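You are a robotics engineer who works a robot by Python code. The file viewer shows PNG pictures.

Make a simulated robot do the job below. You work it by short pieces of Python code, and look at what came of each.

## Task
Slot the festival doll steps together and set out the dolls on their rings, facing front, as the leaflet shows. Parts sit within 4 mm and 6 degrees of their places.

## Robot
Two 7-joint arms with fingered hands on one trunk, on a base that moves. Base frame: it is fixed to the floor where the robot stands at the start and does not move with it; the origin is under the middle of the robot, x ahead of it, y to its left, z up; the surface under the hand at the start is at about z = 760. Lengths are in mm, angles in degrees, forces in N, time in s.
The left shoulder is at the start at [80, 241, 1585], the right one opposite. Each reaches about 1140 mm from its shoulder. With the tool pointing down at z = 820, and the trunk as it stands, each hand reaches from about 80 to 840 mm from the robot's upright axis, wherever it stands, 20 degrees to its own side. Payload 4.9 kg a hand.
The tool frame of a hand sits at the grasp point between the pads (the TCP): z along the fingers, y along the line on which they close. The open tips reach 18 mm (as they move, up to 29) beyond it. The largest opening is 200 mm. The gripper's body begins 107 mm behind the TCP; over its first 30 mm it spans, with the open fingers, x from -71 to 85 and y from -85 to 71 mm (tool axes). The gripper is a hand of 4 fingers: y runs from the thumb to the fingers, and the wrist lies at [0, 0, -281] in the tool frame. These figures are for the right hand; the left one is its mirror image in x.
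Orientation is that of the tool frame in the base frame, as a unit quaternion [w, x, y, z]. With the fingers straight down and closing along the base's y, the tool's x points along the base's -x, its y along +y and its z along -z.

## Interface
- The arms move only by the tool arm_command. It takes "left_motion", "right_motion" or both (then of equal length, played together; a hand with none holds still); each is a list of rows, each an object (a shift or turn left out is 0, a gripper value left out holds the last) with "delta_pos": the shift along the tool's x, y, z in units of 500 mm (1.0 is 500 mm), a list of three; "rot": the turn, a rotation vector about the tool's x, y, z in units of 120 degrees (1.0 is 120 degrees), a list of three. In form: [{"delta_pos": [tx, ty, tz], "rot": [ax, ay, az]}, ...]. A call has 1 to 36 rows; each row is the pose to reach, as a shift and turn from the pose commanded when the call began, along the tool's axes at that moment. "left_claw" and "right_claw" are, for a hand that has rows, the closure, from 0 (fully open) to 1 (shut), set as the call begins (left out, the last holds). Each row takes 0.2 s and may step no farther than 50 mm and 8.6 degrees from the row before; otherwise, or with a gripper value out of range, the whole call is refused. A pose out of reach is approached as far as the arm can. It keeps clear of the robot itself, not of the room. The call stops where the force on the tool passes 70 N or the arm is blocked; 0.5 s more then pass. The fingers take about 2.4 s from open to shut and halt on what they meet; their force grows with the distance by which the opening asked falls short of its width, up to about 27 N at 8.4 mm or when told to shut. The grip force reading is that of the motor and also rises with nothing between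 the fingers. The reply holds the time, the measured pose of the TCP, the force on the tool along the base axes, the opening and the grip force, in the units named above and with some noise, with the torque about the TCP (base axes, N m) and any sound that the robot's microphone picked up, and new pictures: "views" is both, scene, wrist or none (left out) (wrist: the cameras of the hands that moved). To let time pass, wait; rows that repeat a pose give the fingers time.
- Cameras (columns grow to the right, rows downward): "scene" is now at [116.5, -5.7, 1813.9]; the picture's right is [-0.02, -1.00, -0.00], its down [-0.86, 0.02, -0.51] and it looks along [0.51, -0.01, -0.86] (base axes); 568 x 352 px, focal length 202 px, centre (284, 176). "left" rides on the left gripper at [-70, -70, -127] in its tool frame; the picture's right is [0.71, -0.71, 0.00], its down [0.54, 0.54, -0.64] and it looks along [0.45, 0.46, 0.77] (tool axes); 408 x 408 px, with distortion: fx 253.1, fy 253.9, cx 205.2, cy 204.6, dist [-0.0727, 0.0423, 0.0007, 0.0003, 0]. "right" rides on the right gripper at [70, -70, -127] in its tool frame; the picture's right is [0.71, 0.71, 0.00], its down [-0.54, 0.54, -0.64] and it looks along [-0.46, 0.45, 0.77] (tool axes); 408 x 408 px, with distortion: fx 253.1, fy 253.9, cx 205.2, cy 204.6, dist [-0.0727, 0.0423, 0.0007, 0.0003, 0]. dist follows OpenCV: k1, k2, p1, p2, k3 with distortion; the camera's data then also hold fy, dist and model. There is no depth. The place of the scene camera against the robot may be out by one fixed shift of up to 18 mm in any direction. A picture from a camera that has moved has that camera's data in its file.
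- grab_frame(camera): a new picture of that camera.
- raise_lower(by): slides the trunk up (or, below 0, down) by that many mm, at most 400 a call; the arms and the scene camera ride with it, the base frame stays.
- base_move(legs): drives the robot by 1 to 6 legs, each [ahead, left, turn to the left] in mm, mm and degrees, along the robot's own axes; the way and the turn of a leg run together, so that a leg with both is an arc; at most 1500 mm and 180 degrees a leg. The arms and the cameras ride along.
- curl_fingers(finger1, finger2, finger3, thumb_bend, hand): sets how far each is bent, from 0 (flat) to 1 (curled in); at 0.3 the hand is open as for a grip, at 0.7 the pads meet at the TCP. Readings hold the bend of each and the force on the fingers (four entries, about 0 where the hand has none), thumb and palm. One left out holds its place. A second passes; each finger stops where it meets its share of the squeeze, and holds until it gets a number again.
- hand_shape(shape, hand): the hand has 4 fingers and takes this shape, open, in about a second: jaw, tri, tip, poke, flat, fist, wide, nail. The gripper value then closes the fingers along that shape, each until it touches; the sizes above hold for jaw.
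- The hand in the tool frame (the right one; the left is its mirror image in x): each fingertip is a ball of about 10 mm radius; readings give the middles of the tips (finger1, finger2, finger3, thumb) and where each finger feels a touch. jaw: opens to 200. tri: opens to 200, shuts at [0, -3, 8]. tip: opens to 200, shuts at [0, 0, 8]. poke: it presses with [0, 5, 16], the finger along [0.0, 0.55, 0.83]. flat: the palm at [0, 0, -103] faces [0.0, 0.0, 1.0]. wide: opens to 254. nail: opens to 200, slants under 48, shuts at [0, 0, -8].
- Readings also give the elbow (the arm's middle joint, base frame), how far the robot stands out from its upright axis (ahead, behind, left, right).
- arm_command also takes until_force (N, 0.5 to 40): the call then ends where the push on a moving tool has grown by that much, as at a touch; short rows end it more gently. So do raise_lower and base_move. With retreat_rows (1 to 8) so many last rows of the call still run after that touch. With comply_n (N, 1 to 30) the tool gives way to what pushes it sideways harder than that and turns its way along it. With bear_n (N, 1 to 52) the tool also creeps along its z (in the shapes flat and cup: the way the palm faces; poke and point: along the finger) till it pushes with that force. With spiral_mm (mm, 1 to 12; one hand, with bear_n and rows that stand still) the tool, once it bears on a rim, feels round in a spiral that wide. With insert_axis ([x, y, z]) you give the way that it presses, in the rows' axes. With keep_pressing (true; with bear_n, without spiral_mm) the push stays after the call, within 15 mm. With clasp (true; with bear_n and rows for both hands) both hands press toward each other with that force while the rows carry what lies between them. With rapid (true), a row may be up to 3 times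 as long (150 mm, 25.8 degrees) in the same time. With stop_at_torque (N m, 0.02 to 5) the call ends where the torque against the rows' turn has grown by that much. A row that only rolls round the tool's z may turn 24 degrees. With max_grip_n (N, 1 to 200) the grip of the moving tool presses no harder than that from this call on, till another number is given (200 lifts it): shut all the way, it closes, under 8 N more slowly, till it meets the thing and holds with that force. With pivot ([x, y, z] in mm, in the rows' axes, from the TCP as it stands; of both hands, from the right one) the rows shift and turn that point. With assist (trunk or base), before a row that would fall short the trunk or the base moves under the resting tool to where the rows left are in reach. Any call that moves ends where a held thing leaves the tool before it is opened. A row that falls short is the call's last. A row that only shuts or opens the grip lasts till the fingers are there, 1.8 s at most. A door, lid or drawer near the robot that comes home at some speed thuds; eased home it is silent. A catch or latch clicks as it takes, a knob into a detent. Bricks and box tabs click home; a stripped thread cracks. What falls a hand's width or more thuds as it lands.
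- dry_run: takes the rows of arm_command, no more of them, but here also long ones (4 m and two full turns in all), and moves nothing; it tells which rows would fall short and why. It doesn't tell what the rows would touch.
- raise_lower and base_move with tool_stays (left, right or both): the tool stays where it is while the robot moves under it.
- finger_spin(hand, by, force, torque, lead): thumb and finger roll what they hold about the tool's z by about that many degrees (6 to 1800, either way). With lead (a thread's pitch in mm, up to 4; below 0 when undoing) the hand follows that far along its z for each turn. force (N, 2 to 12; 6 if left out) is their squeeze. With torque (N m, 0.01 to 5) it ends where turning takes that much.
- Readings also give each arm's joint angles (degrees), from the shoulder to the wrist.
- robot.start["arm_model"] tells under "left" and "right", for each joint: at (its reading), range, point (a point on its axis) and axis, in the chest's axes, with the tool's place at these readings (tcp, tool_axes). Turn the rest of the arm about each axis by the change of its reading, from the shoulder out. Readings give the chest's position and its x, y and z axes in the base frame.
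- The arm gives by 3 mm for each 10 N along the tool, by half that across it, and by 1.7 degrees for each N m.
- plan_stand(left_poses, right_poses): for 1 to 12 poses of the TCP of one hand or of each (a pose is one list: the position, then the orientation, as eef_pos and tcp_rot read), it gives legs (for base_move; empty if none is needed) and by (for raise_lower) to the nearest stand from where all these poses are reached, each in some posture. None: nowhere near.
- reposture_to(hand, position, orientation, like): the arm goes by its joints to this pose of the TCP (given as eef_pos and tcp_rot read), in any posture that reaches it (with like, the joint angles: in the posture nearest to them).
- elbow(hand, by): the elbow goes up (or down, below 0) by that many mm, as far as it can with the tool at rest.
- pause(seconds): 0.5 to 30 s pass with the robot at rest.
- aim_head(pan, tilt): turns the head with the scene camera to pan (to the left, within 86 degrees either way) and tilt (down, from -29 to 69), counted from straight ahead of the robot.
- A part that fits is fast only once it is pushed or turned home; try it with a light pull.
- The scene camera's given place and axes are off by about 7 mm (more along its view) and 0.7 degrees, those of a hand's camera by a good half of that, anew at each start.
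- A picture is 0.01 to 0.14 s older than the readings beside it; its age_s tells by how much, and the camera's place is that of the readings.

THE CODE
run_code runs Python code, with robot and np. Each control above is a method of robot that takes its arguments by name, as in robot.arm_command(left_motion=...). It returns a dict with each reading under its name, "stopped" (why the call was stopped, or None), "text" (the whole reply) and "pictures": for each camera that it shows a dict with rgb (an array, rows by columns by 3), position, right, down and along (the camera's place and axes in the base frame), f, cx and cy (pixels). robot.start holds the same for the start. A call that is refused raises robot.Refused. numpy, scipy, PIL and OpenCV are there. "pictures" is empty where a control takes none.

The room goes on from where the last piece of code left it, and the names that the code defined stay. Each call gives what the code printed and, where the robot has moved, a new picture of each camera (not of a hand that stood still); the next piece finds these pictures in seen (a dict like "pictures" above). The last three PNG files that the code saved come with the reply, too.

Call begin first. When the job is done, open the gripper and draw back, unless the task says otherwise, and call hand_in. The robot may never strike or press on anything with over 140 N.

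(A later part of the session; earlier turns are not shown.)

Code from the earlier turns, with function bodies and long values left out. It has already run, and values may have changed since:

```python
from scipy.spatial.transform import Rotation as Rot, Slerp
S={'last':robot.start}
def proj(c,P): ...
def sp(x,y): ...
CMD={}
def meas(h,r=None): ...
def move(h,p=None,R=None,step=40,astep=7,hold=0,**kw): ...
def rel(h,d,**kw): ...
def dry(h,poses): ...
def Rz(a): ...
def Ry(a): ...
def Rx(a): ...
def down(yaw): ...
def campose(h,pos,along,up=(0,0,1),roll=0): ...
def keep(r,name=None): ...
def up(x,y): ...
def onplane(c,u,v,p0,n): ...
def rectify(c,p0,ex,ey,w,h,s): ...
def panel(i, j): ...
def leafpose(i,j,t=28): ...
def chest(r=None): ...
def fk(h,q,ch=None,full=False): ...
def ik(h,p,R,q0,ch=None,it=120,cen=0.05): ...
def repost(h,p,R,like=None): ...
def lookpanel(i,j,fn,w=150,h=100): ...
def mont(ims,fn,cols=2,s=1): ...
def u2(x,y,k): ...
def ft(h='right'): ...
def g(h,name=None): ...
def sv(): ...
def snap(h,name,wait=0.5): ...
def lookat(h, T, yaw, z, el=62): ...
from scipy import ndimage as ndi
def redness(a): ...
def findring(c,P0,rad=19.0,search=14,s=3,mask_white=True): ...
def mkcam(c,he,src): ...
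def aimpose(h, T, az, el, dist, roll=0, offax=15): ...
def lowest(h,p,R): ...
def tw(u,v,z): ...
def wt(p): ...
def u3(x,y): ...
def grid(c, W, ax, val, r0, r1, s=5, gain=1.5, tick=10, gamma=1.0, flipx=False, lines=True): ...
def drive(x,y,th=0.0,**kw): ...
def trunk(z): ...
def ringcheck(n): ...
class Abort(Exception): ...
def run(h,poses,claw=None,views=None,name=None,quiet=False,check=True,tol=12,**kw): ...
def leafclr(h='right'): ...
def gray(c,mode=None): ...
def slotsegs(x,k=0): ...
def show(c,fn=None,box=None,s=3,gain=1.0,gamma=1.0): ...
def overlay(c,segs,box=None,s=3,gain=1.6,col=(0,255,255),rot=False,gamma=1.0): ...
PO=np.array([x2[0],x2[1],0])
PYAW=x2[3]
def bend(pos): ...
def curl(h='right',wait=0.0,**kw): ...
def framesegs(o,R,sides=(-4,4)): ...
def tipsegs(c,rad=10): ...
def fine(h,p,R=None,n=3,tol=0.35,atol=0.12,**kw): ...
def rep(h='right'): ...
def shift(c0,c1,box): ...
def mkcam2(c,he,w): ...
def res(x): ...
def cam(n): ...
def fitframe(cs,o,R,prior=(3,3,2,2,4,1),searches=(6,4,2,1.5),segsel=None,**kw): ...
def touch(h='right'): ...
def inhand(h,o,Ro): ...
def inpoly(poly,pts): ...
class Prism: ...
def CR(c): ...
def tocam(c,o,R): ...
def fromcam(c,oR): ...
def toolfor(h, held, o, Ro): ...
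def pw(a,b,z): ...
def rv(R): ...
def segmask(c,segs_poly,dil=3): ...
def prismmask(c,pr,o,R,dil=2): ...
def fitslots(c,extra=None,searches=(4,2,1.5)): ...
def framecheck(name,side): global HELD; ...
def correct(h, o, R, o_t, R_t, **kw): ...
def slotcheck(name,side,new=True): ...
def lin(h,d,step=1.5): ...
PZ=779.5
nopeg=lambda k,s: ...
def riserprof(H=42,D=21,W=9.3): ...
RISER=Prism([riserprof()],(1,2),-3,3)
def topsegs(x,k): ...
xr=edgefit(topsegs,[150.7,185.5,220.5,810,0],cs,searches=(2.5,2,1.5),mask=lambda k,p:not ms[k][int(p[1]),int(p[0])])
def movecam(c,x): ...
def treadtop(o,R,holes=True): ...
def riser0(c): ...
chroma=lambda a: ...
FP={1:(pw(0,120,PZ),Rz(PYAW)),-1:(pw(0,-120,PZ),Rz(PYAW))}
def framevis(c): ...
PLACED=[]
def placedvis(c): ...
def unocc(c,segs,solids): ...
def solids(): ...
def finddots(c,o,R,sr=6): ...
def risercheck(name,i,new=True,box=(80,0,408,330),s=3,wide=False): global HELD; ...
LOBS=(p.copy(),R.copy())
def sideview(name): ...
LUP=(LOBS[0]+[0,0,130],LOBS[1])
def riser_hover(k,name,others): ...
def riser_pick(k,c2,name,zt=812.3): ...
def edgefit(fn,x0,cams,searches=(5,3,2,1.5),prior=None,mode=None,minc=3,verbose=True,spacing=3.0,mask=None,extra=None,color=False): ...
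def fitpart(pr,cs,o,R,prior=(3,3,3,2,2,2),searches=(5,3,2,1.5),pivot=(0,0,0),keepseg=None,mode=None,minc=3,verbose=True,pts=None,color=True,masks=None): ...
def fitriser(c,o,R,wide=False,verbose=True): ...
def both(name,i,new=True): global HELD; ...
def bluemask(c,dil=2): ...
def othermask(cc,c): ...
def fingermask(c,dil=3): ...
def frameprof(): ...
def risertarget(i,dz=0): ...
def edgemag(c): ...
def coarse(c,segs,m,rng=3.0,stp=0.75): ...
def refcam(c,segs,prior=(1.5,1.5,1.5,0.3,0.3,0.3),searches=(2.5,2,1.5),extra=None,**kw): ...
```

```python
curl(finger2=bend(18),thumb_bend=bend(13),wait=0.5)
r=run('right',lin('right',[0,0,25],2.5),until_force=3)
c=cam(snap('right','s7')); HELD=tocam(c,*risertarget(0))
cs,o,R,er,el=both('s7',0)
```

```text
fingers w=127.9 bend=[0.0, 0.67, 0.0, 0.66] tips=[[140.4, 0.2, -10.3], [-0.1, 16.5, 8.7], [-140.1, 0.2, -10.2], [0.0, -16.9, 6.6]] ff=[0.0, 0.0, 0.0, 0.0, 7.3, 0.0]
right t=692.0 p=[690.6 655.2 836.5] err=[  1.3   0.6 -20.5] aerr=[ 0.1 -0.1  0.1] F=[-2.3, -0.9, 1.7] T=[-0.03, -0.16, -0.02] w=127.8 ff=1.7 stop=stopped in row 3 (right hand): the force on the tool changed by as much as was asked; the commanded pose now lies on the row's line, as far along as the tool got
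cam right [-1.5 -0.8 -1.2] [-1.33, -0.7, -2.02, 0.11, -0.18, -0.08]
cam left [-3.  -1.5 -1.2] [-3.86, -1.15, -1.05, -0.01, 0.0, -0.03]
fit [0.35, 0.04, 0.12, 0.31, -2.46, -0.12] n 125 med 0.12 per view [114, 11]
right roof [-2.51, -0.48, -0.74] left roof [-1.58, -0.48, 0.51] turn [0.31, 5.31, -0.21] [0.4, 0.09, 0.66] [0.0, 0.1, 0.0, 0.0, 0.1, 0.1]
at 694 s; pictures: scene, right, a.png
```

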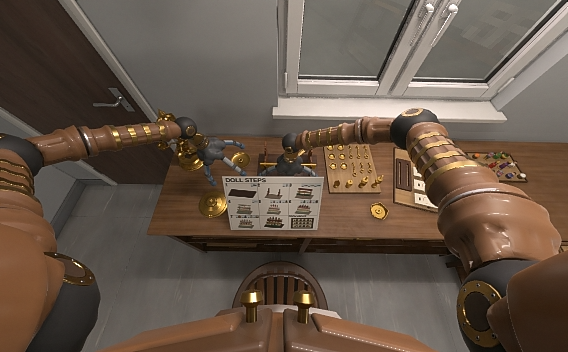

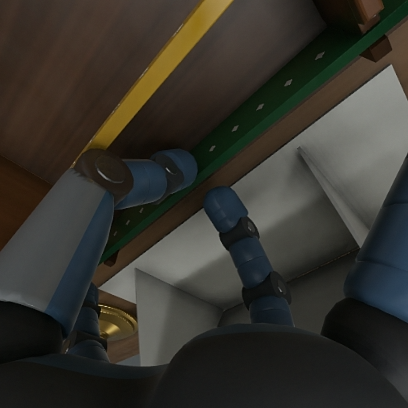

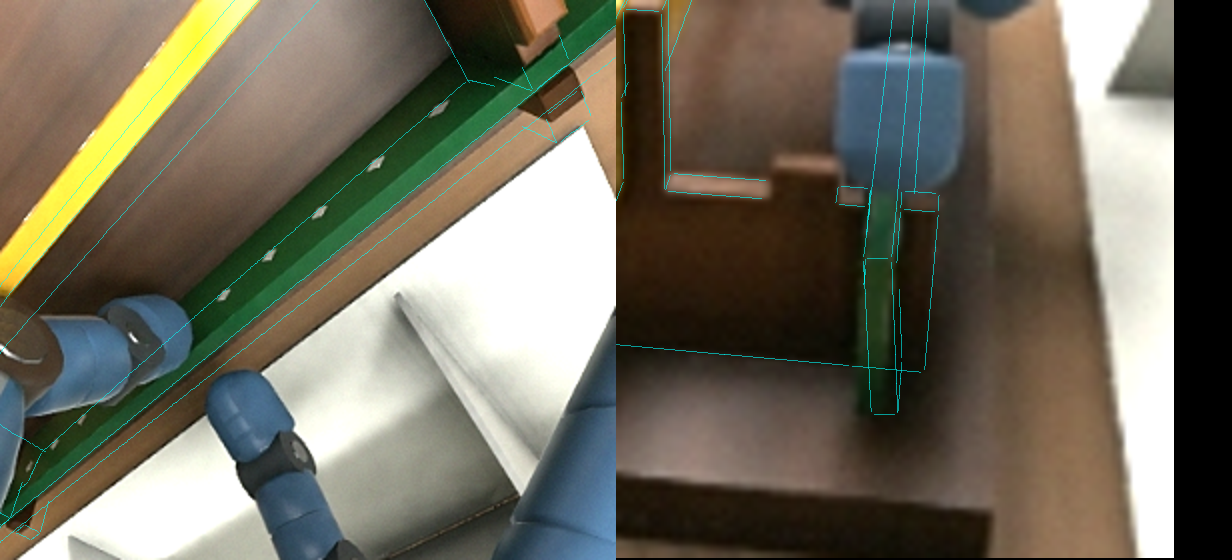

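```python
r=run('right',lin('right',[-1,0,25],2.5),until_force=3)
move('right',[730,655,900],step=10,quiet=True); move('right',[780,655,1000],step=20,quiet=True)
move('left',*LUP,step=20,quiet=True)
curl(finger2=0.4,thumb_bend=0.4,wait=1)
move('right',[790,670,990],down(45),quiet=True); ca=cam(snap('right','k3'))
move('right',[780,654,1000],down(-45),quiet=True); cb=cam(snap('right','k4'))
move('right',[790,620,985],down(-135),quiet=True); cc=cam(snap('right','k5'))
move('right',[790,640,1010],down(-45),quiet=True)
def setplate(x,y,yaw):
    global PO,PYAW,FP,PLACED
    dR=Rz(yaw-PYAW); P2=np.array([x,y,0])
    PLACED=[(pr,P2+dR@(o-PO),dR@R) for pr,o,R in PLACED]; PO=P2; PYAW=yaw
    FP={1:(pw(0,120,PZ),Rz(PYAW)),-1:(pw(0,-120,PZ),Rz(PYAW))}
def fitstand(cs,searches=(8,5,3,2,1.5),apply=True,extra=None):
    SG=[unocc(c,framevis(c)+placedvis(c),solids()) for c in cs]; ms=[fingermask(c) for c in cs]
    if extra is not None: ms=[m|e for m,e in zip(ms,extra)]
    A=[np.array([s[0] for s in g])-PO for g in SG];B=[np.array([s[1] for s in g])-PO for g in SG]
    def fn(x,k):
        R=Rz(x[2]); t=PO+[x[0],x[1],0]; return list(zip(t+A[k]@R.T,t+B[k]@R.T))
    x=edgefit(fn,np.zeros(3),cs,searches=searches,mask=lambda k,q:not ms[k][int(q[1]),int(q[0])],color=True,minc=3)
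    if apply: setplate(PO[0]+x[0],PO[1]+x[1],PYAW+x[2]); print('plate',PO,PYAW)
    return x
PLATE0=(PO.copy(),PYAW)
PLACED.append((RISER,*risertarget(0)))
setplate(PO[0]+4,PO[1],PYAW+0.7)
fitstand([ca,cb,cc]); fitstand([ca,cb,cc],searches=(2,1.5))
mont([overlay(c,unocc(c,framevis(c)+placedvis(c),solids()),box=(50,0,370,270),s=2.4,gain=2.0) for c in (ca,cc)],'a.png')
```

```text
right t=696.8 p=[688.8 655.7 859.4] err=[-0.8  0.5 -2.1] aerr=[ 0.2  0.4 -0.1] F=[0.3, -0.1, 0.5] T=[0.02, 0.04, -0.01] w=127.2 ff=0.1 stop=None
fingers w=149.5 bend=[0.0, 0.41, 0.0, 0.42] tips=[[140.4, 0.2, -10.3], [-0.2, 82.6, 10.0], [-140.1, 0.2, -10.2], [1.0, -84.0, 8.2]] ff=[0.0, 0.0, 0.0, 0.1, 0.1, 0.0]
fit [0.24, 0.39, -0.67] n 1554 med 0.32 per view [423, 701, 430]
plate [772.3 654.9   0. ] -1.0880674194675368
fit [0.0, 0.0, -0.0] n 1552 med 0.32 per view [423, 699, 430]
plate [772.3 654.9   0. ] -1.0881962904981743
at 718 s; pictures: scene, right, left, a.png
```

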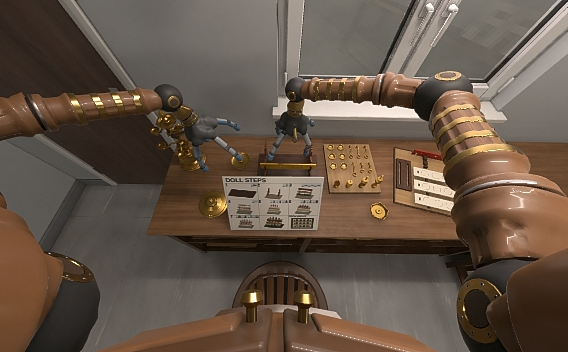

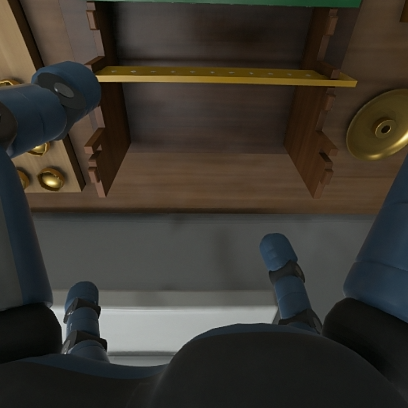

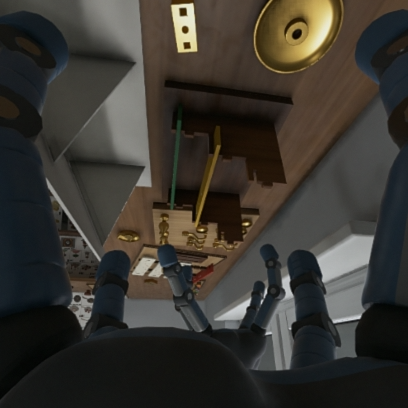

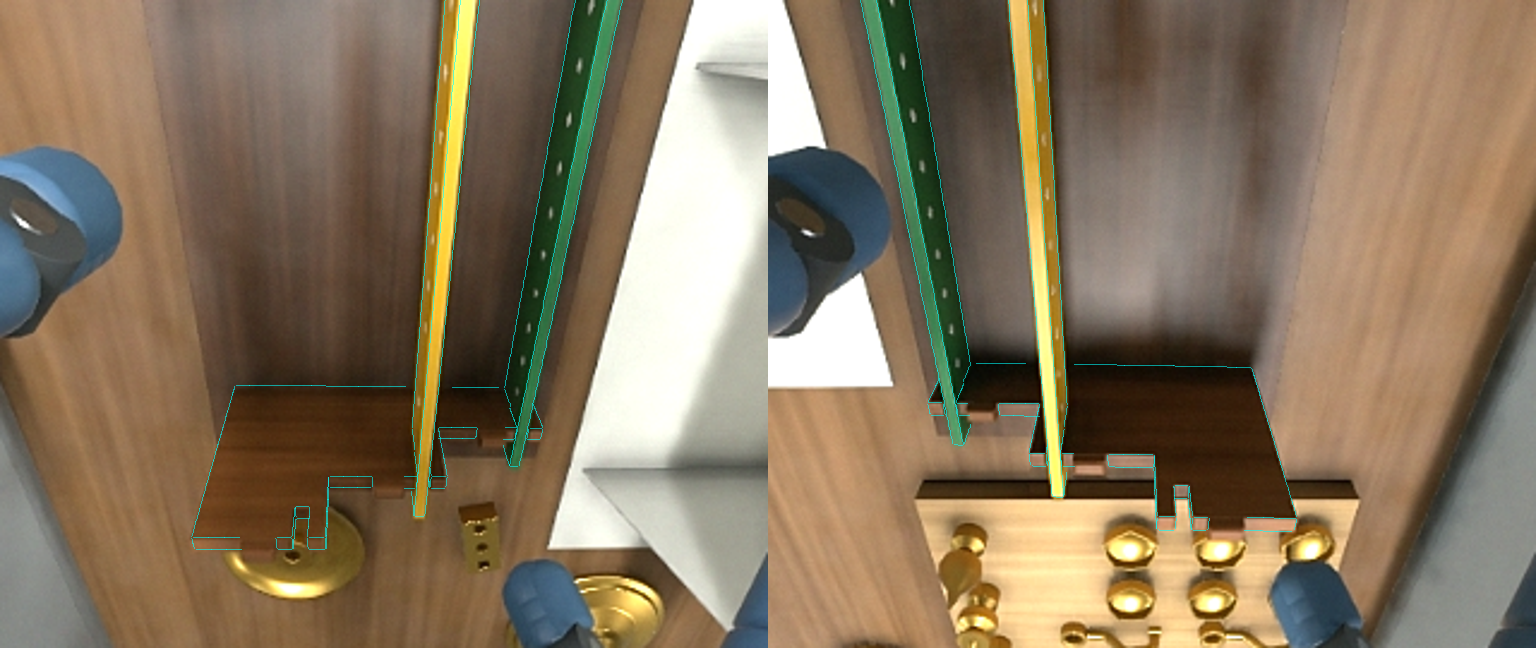

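```python
move('right',[780,560,1030],down(15),quiet=True,step=25); move('right',[780,520,1030],down(90),quiet=True,step=25)
curl(finger1=0,finger3=0,finger2=bend(19),thumb_bend=bend(16),wait=1.0)
drive(70,40)
c2=riser_hover(2,'u0',(2,))
```

```text
fingers w=127.8 bend=[0.0, 0.65, 0.0, 0.67] tips=[[140.4, 0.2, -10.3], [0.1, 20.5, 9.3], [-140.1, 0.2, -10.2], [0.1, -16.8, 7.0]] ff=[0.0, 0.0, 0.0, 0.0, 0.0, 0.0]
base [81.2, 45.9, 0.2] None L [ 729.3  310.8 1058.5] R [ 802.5 -117.  1027.1]
cam right [-1.5  0.   0. ] [-1.99, 0.89, -0.41, 0.01, -0.27, 0.09]
[219.5   0.  835.1] [217.3   0.3 834.7] fingers w=127.8 bend=[0.0, 0.66, 0.0, 0.67] tips=[[140.4, 0.2, -10.3], [0.5, 20.3, 8.7], [-140.1, 0.2, -10.2], [0.1, -16.8, 7.0]] ff=[0.0, 0.1, 0.0, 0.2, 0.0, 0.0]
at 735 s; pictures: scene, right, left, a.png
```

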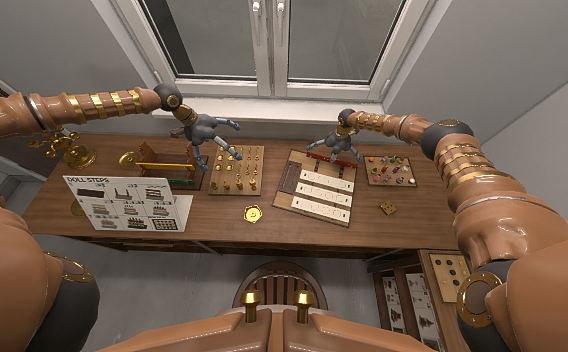

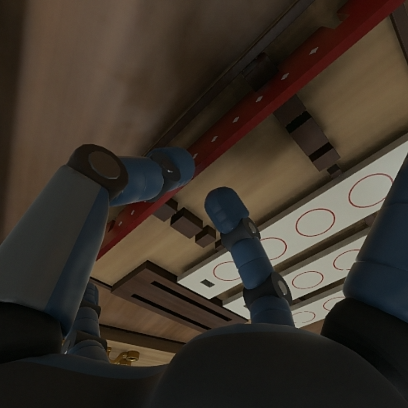

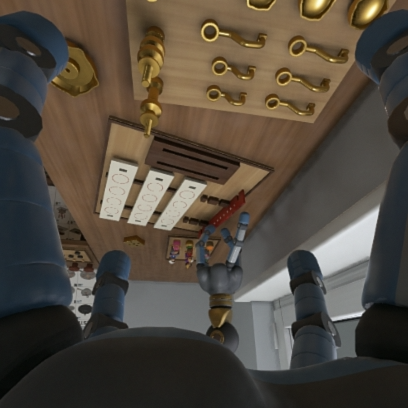

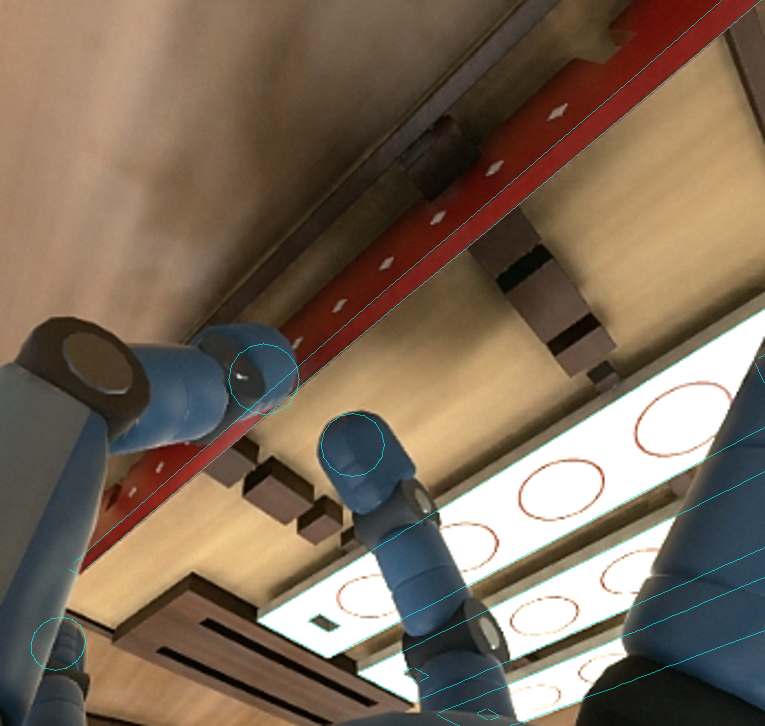

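```python
def riser_pick(k,c2,name,zt=812.3):
    d=tw(xr[k]-0.4,xr[4],zt)-c2['tcp'][0]
    rel('right',[d[0],d[1],0],quiet=True)
    r=run('right',lin('right',[0,0,d[2]],1.5),until_force=2)
    curl(finger2=bend(13),thumb_bend=bend(14)); curl(finger2=0.70,thumb_bend=0.70); curl(finger2=0.712,thumb_bend=0.712,wait=0.7); print(touch(),S['last']['right_mean force'])
    ff=S['last']['right_finger forces']
    if min(ff[1],ff[4])<3: raise Abort('weak grip')
    r=run('right',lin('right',[0,0,22],2),until_force=4)
    if r['stopped']: raise Abort('stuck')
    rel('right',[0,0,120],step=20,quiet=True)
    move('right',[760,-100,1030],down(90+PYAW),step=25,quiet=True); print(ft(),touch())
    c=cam(snap('right',name)); o,R=riser0(c); R=R@Ry(-3); o=o+[2,0,0]
    o,R,sg=fitriser(c,o,R); o,R,sg=fitriser(c,o,R,wide=True)
    print('in hand',rv(riser0(c)[1].T@R))
    overlay(c,sg[0],box=(80,0,408,300),s=2.5,gain=2).save('a.png')
    return tocam(c,o,R)
HELD=riser_pick(2,c2,'u1')
```

```text
right t=738.7 p=[ 856.6 -232.1  812.7] err=[0.4 0.8 0.1] aerr=[0.  0.  0.2] F=[0.4, -0.1, 0.4] T=[0.01, 0.0, 0.05] w=127.8 ff=0.0 stop=None
fingers w=127.4 bend=[0.0, 0.68, 0.0, 0.68] tips=[[140.4, 0.2, -10.3], [0.1, 14.6, 7.6], [-140.1, 0.2, -10.2], [0.2, -14.5, 8.4]] ff=[0.1, 0.0, 0.1, 0.0, 0.1, 0.1]
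fingers w=127.0 bend=[0.0, 0.69, 0.0, 0.69] tips=[[140.4, 0.2, -10.3], [-0.1, 11.4, 9.9], [-140.1, 0.2, -10.2], [0.0, -10.2, 8.0]] ff=[0.1, 5.5, 0.0, 0.0, 4.8, 0.0]
fingers w=126.8 bend=[0.0, 0.69, 0.0, 0.7] tips=[[140.4, 0.2, -10.3], [0.5, 12.6, 9.2], [-140.1, 0.2, -10.2], [-0.6, -7.8, 7.1]] ff=[0.1, 8.9, 0.0, 0.1, 8.6, 0.1]
[None, [0.4, 5.7, 9.1], None, [0.2, -0.2, 6.9]] [-0.22, 0.33, 0.35]
right t=745.0 p=[ 857.4 -231.6  835.6] err=[1.2 1.3 1. ] aerr=[0.  0.  0.2] F=[0.3, 0.4, 0.1] T=[0.01, 0.01, -0.04] w=126.7 ff=8.7 stop=None
fingers w=126.7 bend=[0.0, 0.69, 0.0, 0.71] tips=[[140.4, 0.2, -10.3], [0.4, 12.7, 9.0], [-140.1, 0.2, -10.2], [-0.6, -7.8, 7.1]] ff=[0.0, 9.0, 0.1, 0.1, 9.0, 0.0] [None, [-0.6, 5.1, 8.2], None, [0.0, -1.5, 7.9]]
dots 6 [-0.98, -0.83, 0.26, 0.52, 1.52, -0.44]
roll -2.5
fit [-0.31, -0.01, -0.04, 0.08, -0.29, -0.13] n 245 med 0.21 per view [245]
dots 8 [0.22, -0.05, 0.08, -0.38, -0.48, 0.27]
roll 1.0
fit [-0.04, -0.1, 0.4, -0.13, -0.17, 0.05] n 265 med 0.2 per view [265]
in hand [0.08, -3.91, -0.27]
at 750 s; pictures: scene, right, a.png
```

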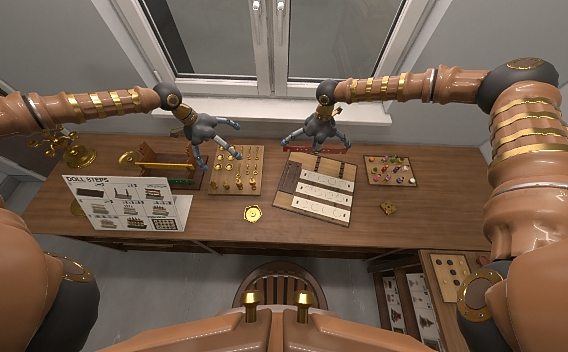

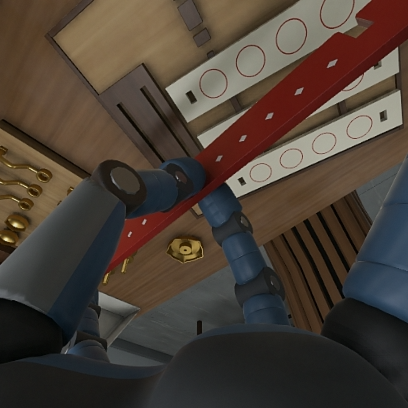

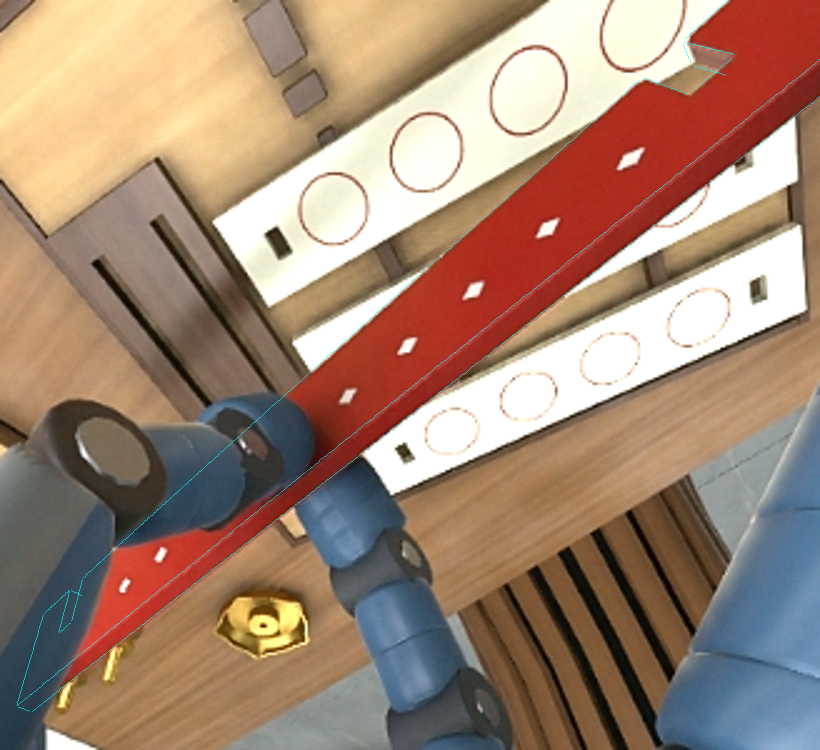

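```python
drive(55,705)
move('left',LOBS[0]+[10,-5,40],LOBS[1],step=20,quiet=True)
pt,Rt=toolfor('right',HELD,*risertarget(2,42.7+18)); print(pt,Rt[:,2])
move('right',[pt[0],pt[1],1020],Rt,step=20,quiet=True); r=move('right',pt,Rt,step=5,until_force=3)
cs,o,R,er,el=both('u2',2)
correct('right',o,R,*risertarget(2,42.7+6),step=3,until_force=3)
cs,o,R,er,el=both('u3',2)
```

```text
base [54.7, 687.8, 0.3] None L [ 702.6  954.1 1056.5] R [ 735.1  544.8 1029.2]
[817.  654.9 975.6] [-0.1 -0.  -1. ]
right t=761.8 p=[816.7 654.7 976.3] err=[-0.3 -0.2  0.7] aerr=[ 0.1 -0.  -0.2] F=[-1.3, 0.2, -0.6] T=[-0.01, 0.02, 0.03] w=126.7 ff=9.2 stop=None
cam right [ 0.   0.  -1.2] [0.21, 0.3, -1.01, -0.05, -0.04, 0.03]
cam left [-0.8  0.   0. ] [-0.88, -0.34, -0.13, 0.05, -0.07, 0.06]
fit [-0.08, 0.02, -0.09, -0.05, 0.03, 0.04] n 286 med 0.14 per view [224, 62]
right roof [1.15, -0.75, 62.61] left roof [0.24, -0.76, 60.33] turn [-0.54, 0.14, 0.22] [-0.04, 0.0, -0.77] [0.0, 9.0, 0.1, 0.0, 8.9, 0.0]
right t=764.5 p=[817.1 655.  963.8] err=[ 0.8 -0.5  0.9] aerr=[0.  0.1 0.2] F=[0.4, 0.0, -0.6] T=[0.01, -0.05, 0.0] w=126.7 ff=8.7 stop=None
cam right [-0.8 -0.8  0. ] [-1.64, -0.61, 0.06, -0.05, -0.19, -0.09]
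cam left [-0.8  0.   0. ] [-0.88, -0.32, -0.05, 0.05, -0.08, 0.05]
fit [-0.16, -0.04, -0.27, 0.23, -0.11, -0.14] n 309 med 0.14 per view [246, 63]
right roof [-0.65, -0.9, 49.8] left roof [-1.2, -0.9, 49.93] turn [0.03, -0.06, 0.13] [0.08, 0.3, -0.17] [0.1, 9.1, 0.0, 0.1, 9.0, 0.0]
at 766 s; pictures: scene, right, left, a.png
```

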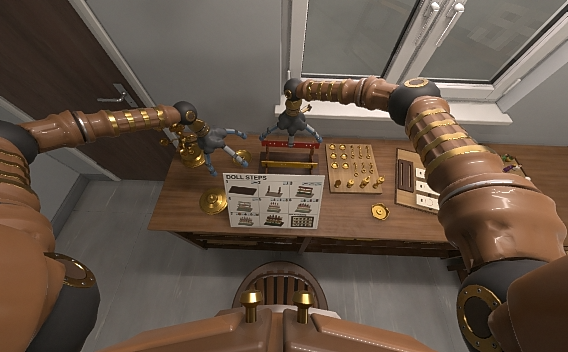

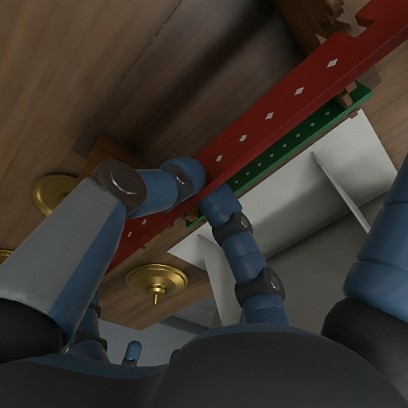

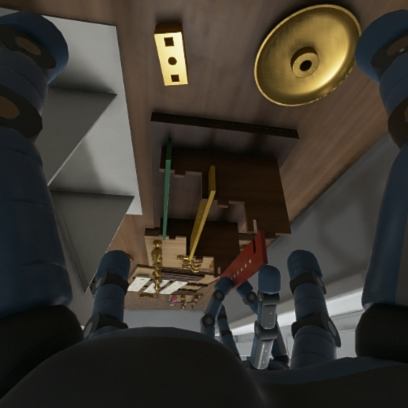

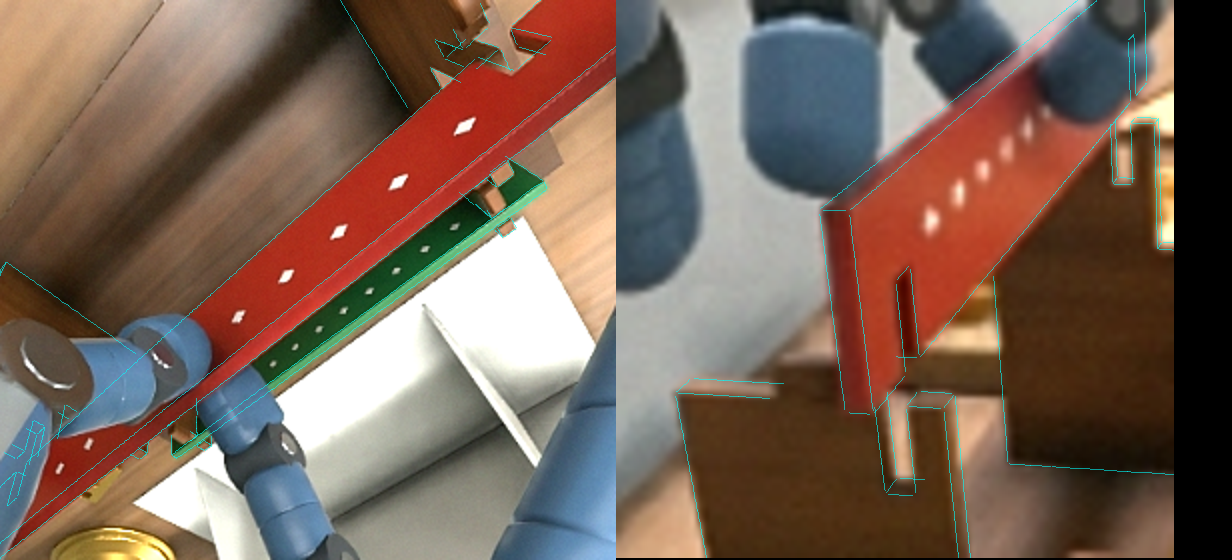

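```python
rel('right',[0.8,0.8,0],quiet=True)
r=run('right',lin('right',[0,0,-23],1.5),until_force=2)
cs,o,R,er,el=both('u4',2)
```

```text
right t=769.6 p=[817.8 655.7 939.1] err=[ 0.7 -0.6 -0.8] aerr=[0.  0.1 0.2] F=[0.0, -0.8, -0.6] T=[-0.02, -0.01, 0.0] w=126.7 ff=8.1 stop=None
cam right [-0.8  0.   0. ] [-1.5, 0.04, 0.05, -0.01, -0.16, -0.18]
cam left [-0.8  0.   0. ] [-0.95, -0.55, 0.05, 0.08, -0.11, 0.04]
fit [-0.15, 0.01, -0.25, 0.09, -0.07, -0.06] n 287 med 0.12 per view [234, 53]
right roof [-0.69, 0.28, 25.73] left roof [0.58, 0.28, 25.7] turn [-0.01, -0.01, -0.3] [0.22, -0.11, -0.9] [0.0, 9.1, 0.0, 0.0, 9.1, 0.0]
at 771 s; pictures: scene, right, a.png
```

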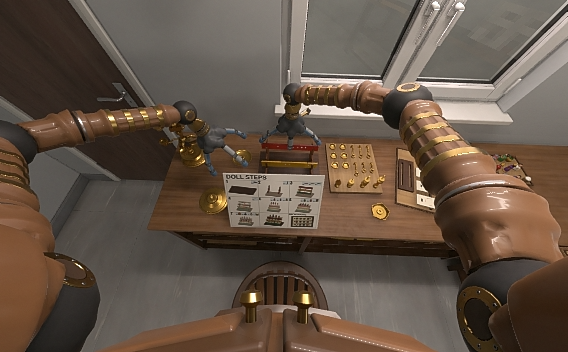

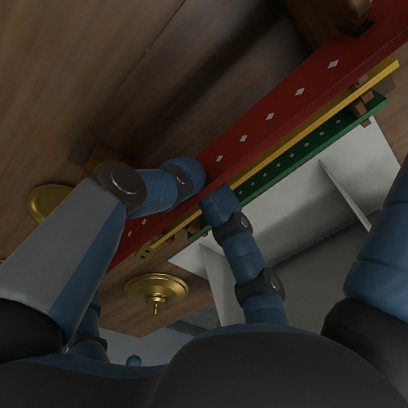

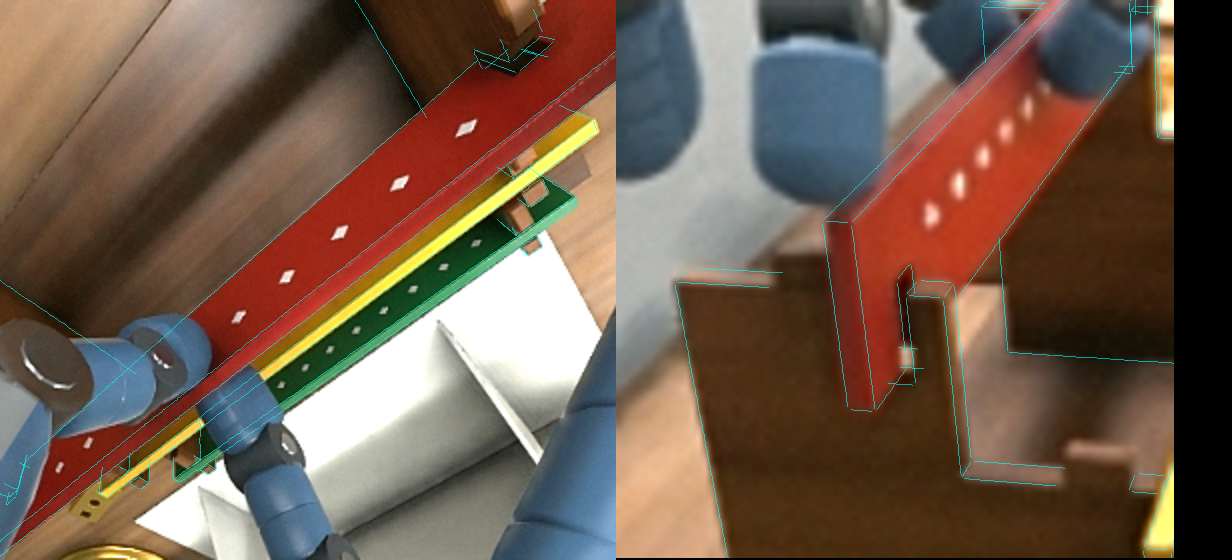

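```python
move('right',R=Rz(0.28)@CMD['right'][1],quiet=True)
r=run('right',lin('right',[0,0,-11],1.0),until_force=2)
cs,o,R,er,el=both('u5',2)
```

```text
right t=773.4 p=[818.5 655.  930.2] err=[ 1.4 -1.3  1.3] aerr=[ 0.   0.1 -0.1] F=[0.9, 0.1, -0.9] T=[-0.02, 0.02, 0.01] w=126.7 ff=8.3 stop=None
cam right [-0.8  0.   0. ] [-1.81, 0.33, -0.75, -0.15, -0.15, -0.06]
cam left [-0.8  0.   0. ] [-0.82, -0.21, -0.08, 0.04, -0.07, 0.03]
fit [0.07, 0.0, 0.12, -0.1, 0.07, 0.07] n 292 med 0.1 per view [246, 46]
right roof [0.02, 0.5, 13.54] left roof [0.17, 0.49, 15.75] turn [0.53, -1.62, -0.04] [0.25, 0.35, -0.57] [0.0, 8.8, 0.0, 0.0, 9.3, 0.0]
at 774 s; pictures: scene, right, a.png
```

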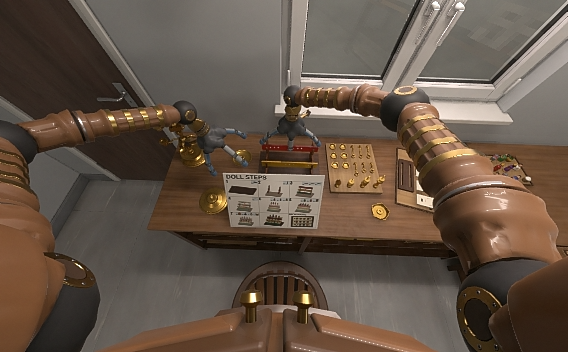

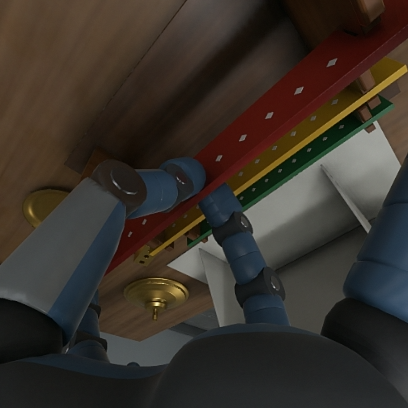

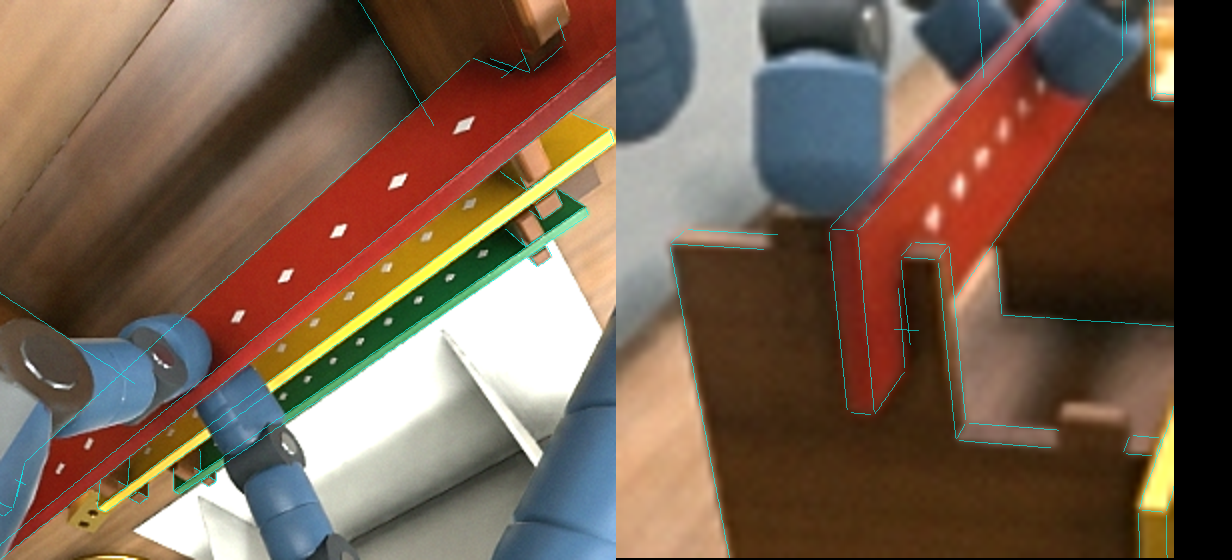

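```python
r=run('right',lin('right',[0,-0.3,-16],1.0),until_force=2.5)
cs,o,R,er,el=both('u6',2)
if max(er[2],el[2])<5:
    curl(finger2=bend(20),thumb_bend=bend(20),wait=0.5)
    rel('right',[0,0,35],step=8,quiet=True)
    PLACED.append((RISER,*risertarget(2)))
    move('right',[800,655,1020],step=20,quiet=True)
    cl=cam(snap('left','o2')); c2=refcam(cl,unocc(cl,framevis(cl),solids()),minc=2)
    u,v=proj(c2,pw(0,120,860))[0]
    overlay(c2,unocc(c2,framevis(c2)+placedvis(c2),solids()),box=(int(u-85),int(v-75),int(u+85),int(v+85)),s=5,gain=2.2,rot=True).save('b.png')
```

```text
right t=778.5 p=[818.5 655.4 914.6] err=[ 1.4 -0.6  1.7] aerr=[-0.1  0.1 -0.3] F=[2.6, -0.6, 1.4] T=[0.0, -0.01, -0.01] w=126.8 ff=9.7 stop=stopped in row 17 (right hand): the force on the tool changed by as much as was asked; the commanded pose now lies on the row's line, as far along as the tool got
cam right [0. 0. 0.] [-0.12, -0.35, 0.96, 0.07, -0.27, -0.06]
cam left [-0.8  0.   0. ] [-0.63, 0.2, -0.18, 0.02, -0.01, 0.06]
fit [-0.11, 0.08, -0.16, -0.17, 0.02, 0.11] n 290 med 0.13 per view [246, 44]
right roof [0.16, -1.51, 0.17] left roof [0.81, -1.51, 1.23] turn [0.25, 0.11, -0.16] [3.13, 0.45, 0.62] [0.1, 8.0, 0.1, 0.0, 10.6, 0.0]
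fingers w=128.0 bend=[0.0, 0.66, 0.0, 0.66] tips=[[140.4, 0.2, -10.3], [0.2, 19.6, 7.5], [-140.1, 0.2, -10.2], [0.3, -21.2, 7.9]] ff=[0.1, 0.0, 0.0, 0.0, 0.0, 0.1]
cam left [-0.8  0.   0. ] [-0.84, -0.12, -0.09, 0.03, -0.07, 0.07]
at 784 s; pictures: scene, right, a.png, b.png
```

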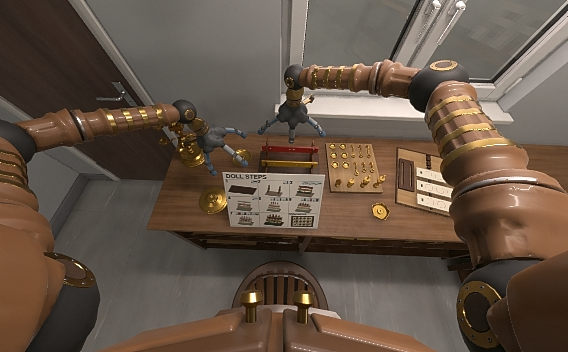

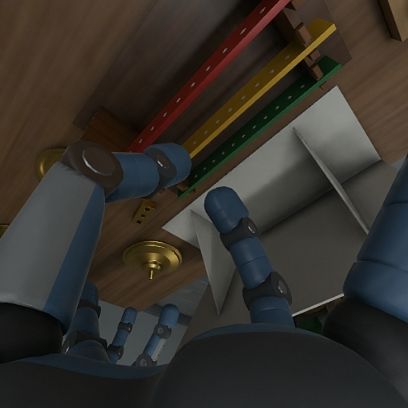

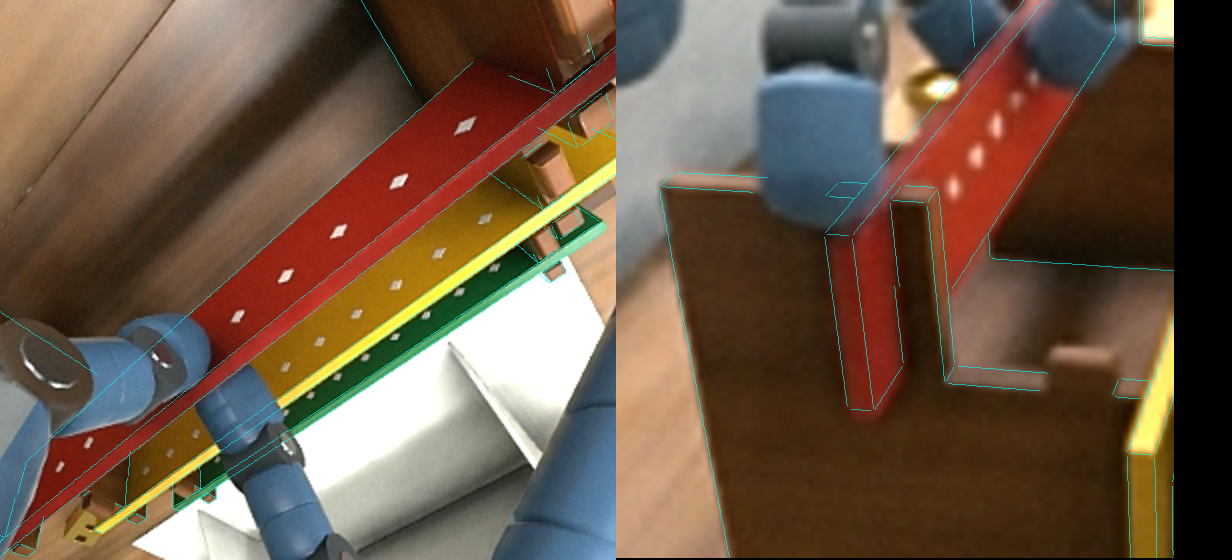

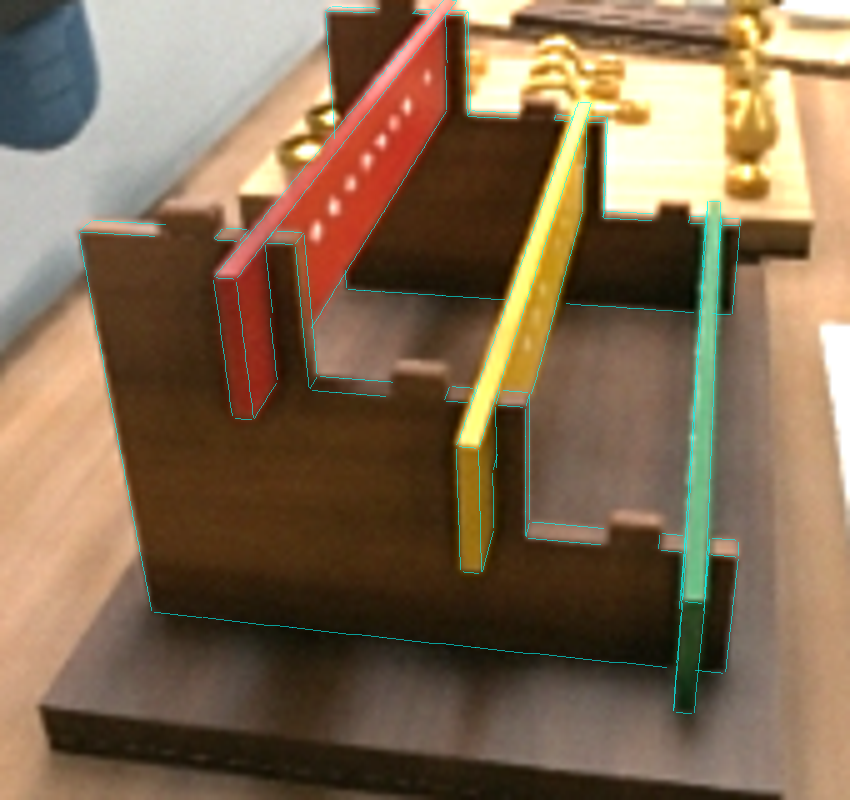

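```python
ims=[grid(cam('tr15'),tw,'u',-114.4,(-100,100),(750,795),s=7,gain=1.6),grid(cam('tr16'),tw,'v',-145,(-145,55),(750,795),s=7,gain=1.6)]
mont(ims,'a.png',cols=1)
mont([grid(cam(n),tw,'z',z,(-100,100),(-150,-100),s=7,gain=1.6) for n,z in (('tr18',770),('tr15',770),('tr11',770))],'b.png',cols=1)
```

```text
at 784 s; pictures: a.png, b.png
```

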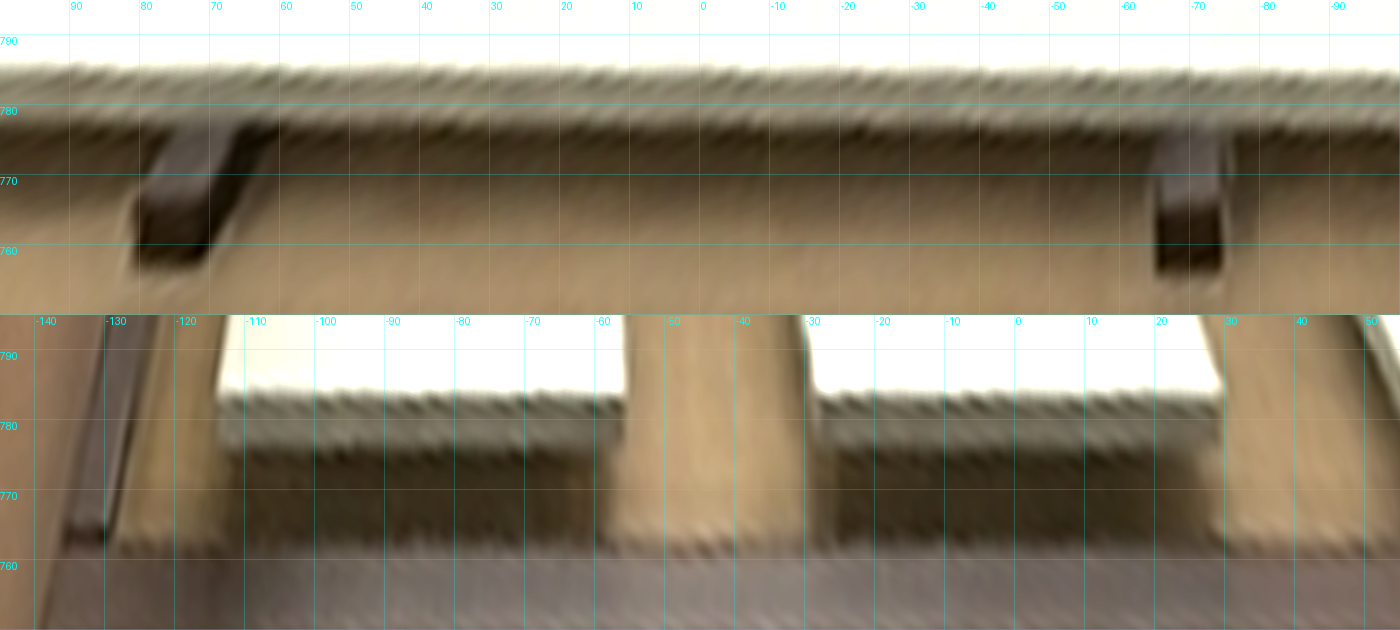

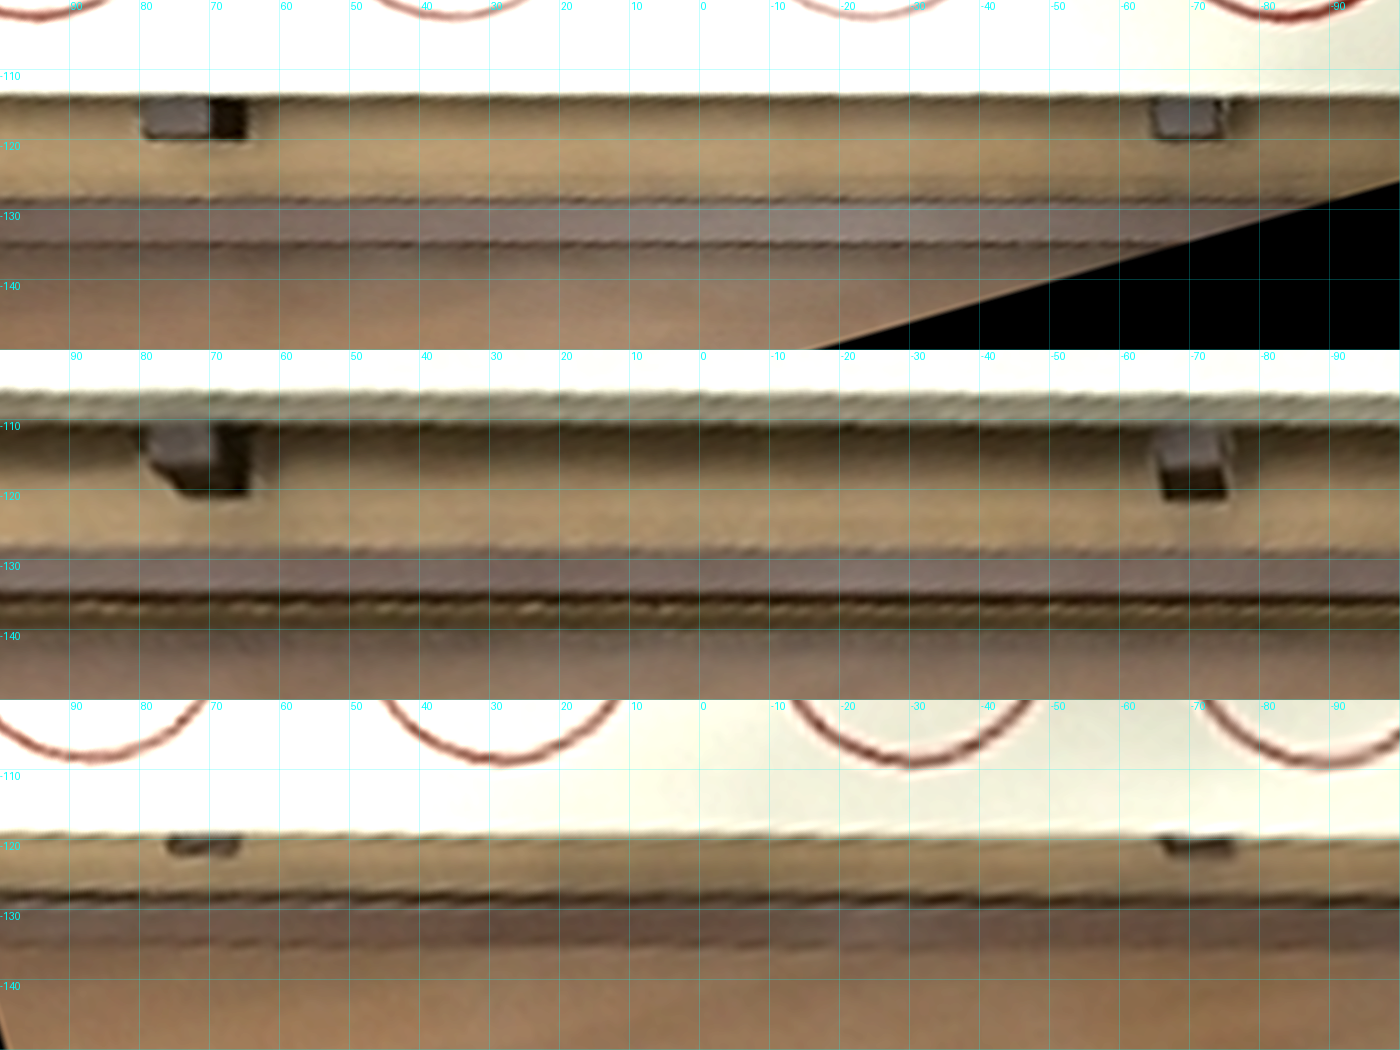

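```python
move('right',[750,610,1075],down(90),quiet=True,step=25)
move('left',[717,960,1030],step=20,quiet=True)
p,R=campose('left',[750,1020,1110],[0.0,-1,0.0],up=(0,0,-1))
move('left',p,R,step=15,quiet=True)
def sideview(name,top=120):
    cl=cam(snap('left',name)); p,R=meas('right'); print(ft())
    return grid(cl,lambda a,b,z:p+R@np.array([b,-a,-z]),'v',0,(-100,100),(-30,top),s=3,gain=1.7,lines=True)
curl(finger1=0,finger3=0,finger2=bend(32),thumb_bend=0.8,wait=1.5); i1=sideview('th2',260)
curl(thumb_bend=0.9,wait=1.5); i2=sideview('th3',260)
mont([i1,i2],'a.png')
```

```text
fingers w=125.7 bend=[0.0, 0.61, 0.0, 0.8] tips=[[140.4, 0.2, -10.3], [-0.2, 32.4, 7.8], [-140.1, 0.2, -10.2], [0.8, 10.6, -6.7]] ff=[0.1, 0.1, 0.0, 0.1, 0.0, 0.1]
fingers w=125.7 bend=[0.0, 0.61, 0.0, 0.8] tips=[[140.4, 0.2, -10.3], [-0.2, 32.4, 7.8], [-140.1, 0.2, -10.2], [0.8, 10.6, -6.7]] ff=[0.0, 0.0, 0.0, 0.1, 0.0, 0.0]
fingers w=129.1 bend=[0.0, 0.61, 0.0, 0.93] tips=[[140.4, 0.2, -10.3], [-0.2, 32.4, 7.8], [-140.1, 0.2, -10.2], [0.4, 26.9, -29.9]] ff=[0.1, 0.1, 0.1, 0.1, 0.0, 0.0]
fingers w=129.1 bend=[0.0, 0.61, 0.0, 0.93] tips=[[140.4, 0.2, -10.3], [-0.2, 32.4, 7.8], [-140.1, 0.2, -10.2], [0.4, 26.9, -29.9]] ff=[0.0, 0.0, 0.0, 0.0, 0.1, 0.0]
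at 796 s; pictures: scene, right, left, a.png
```

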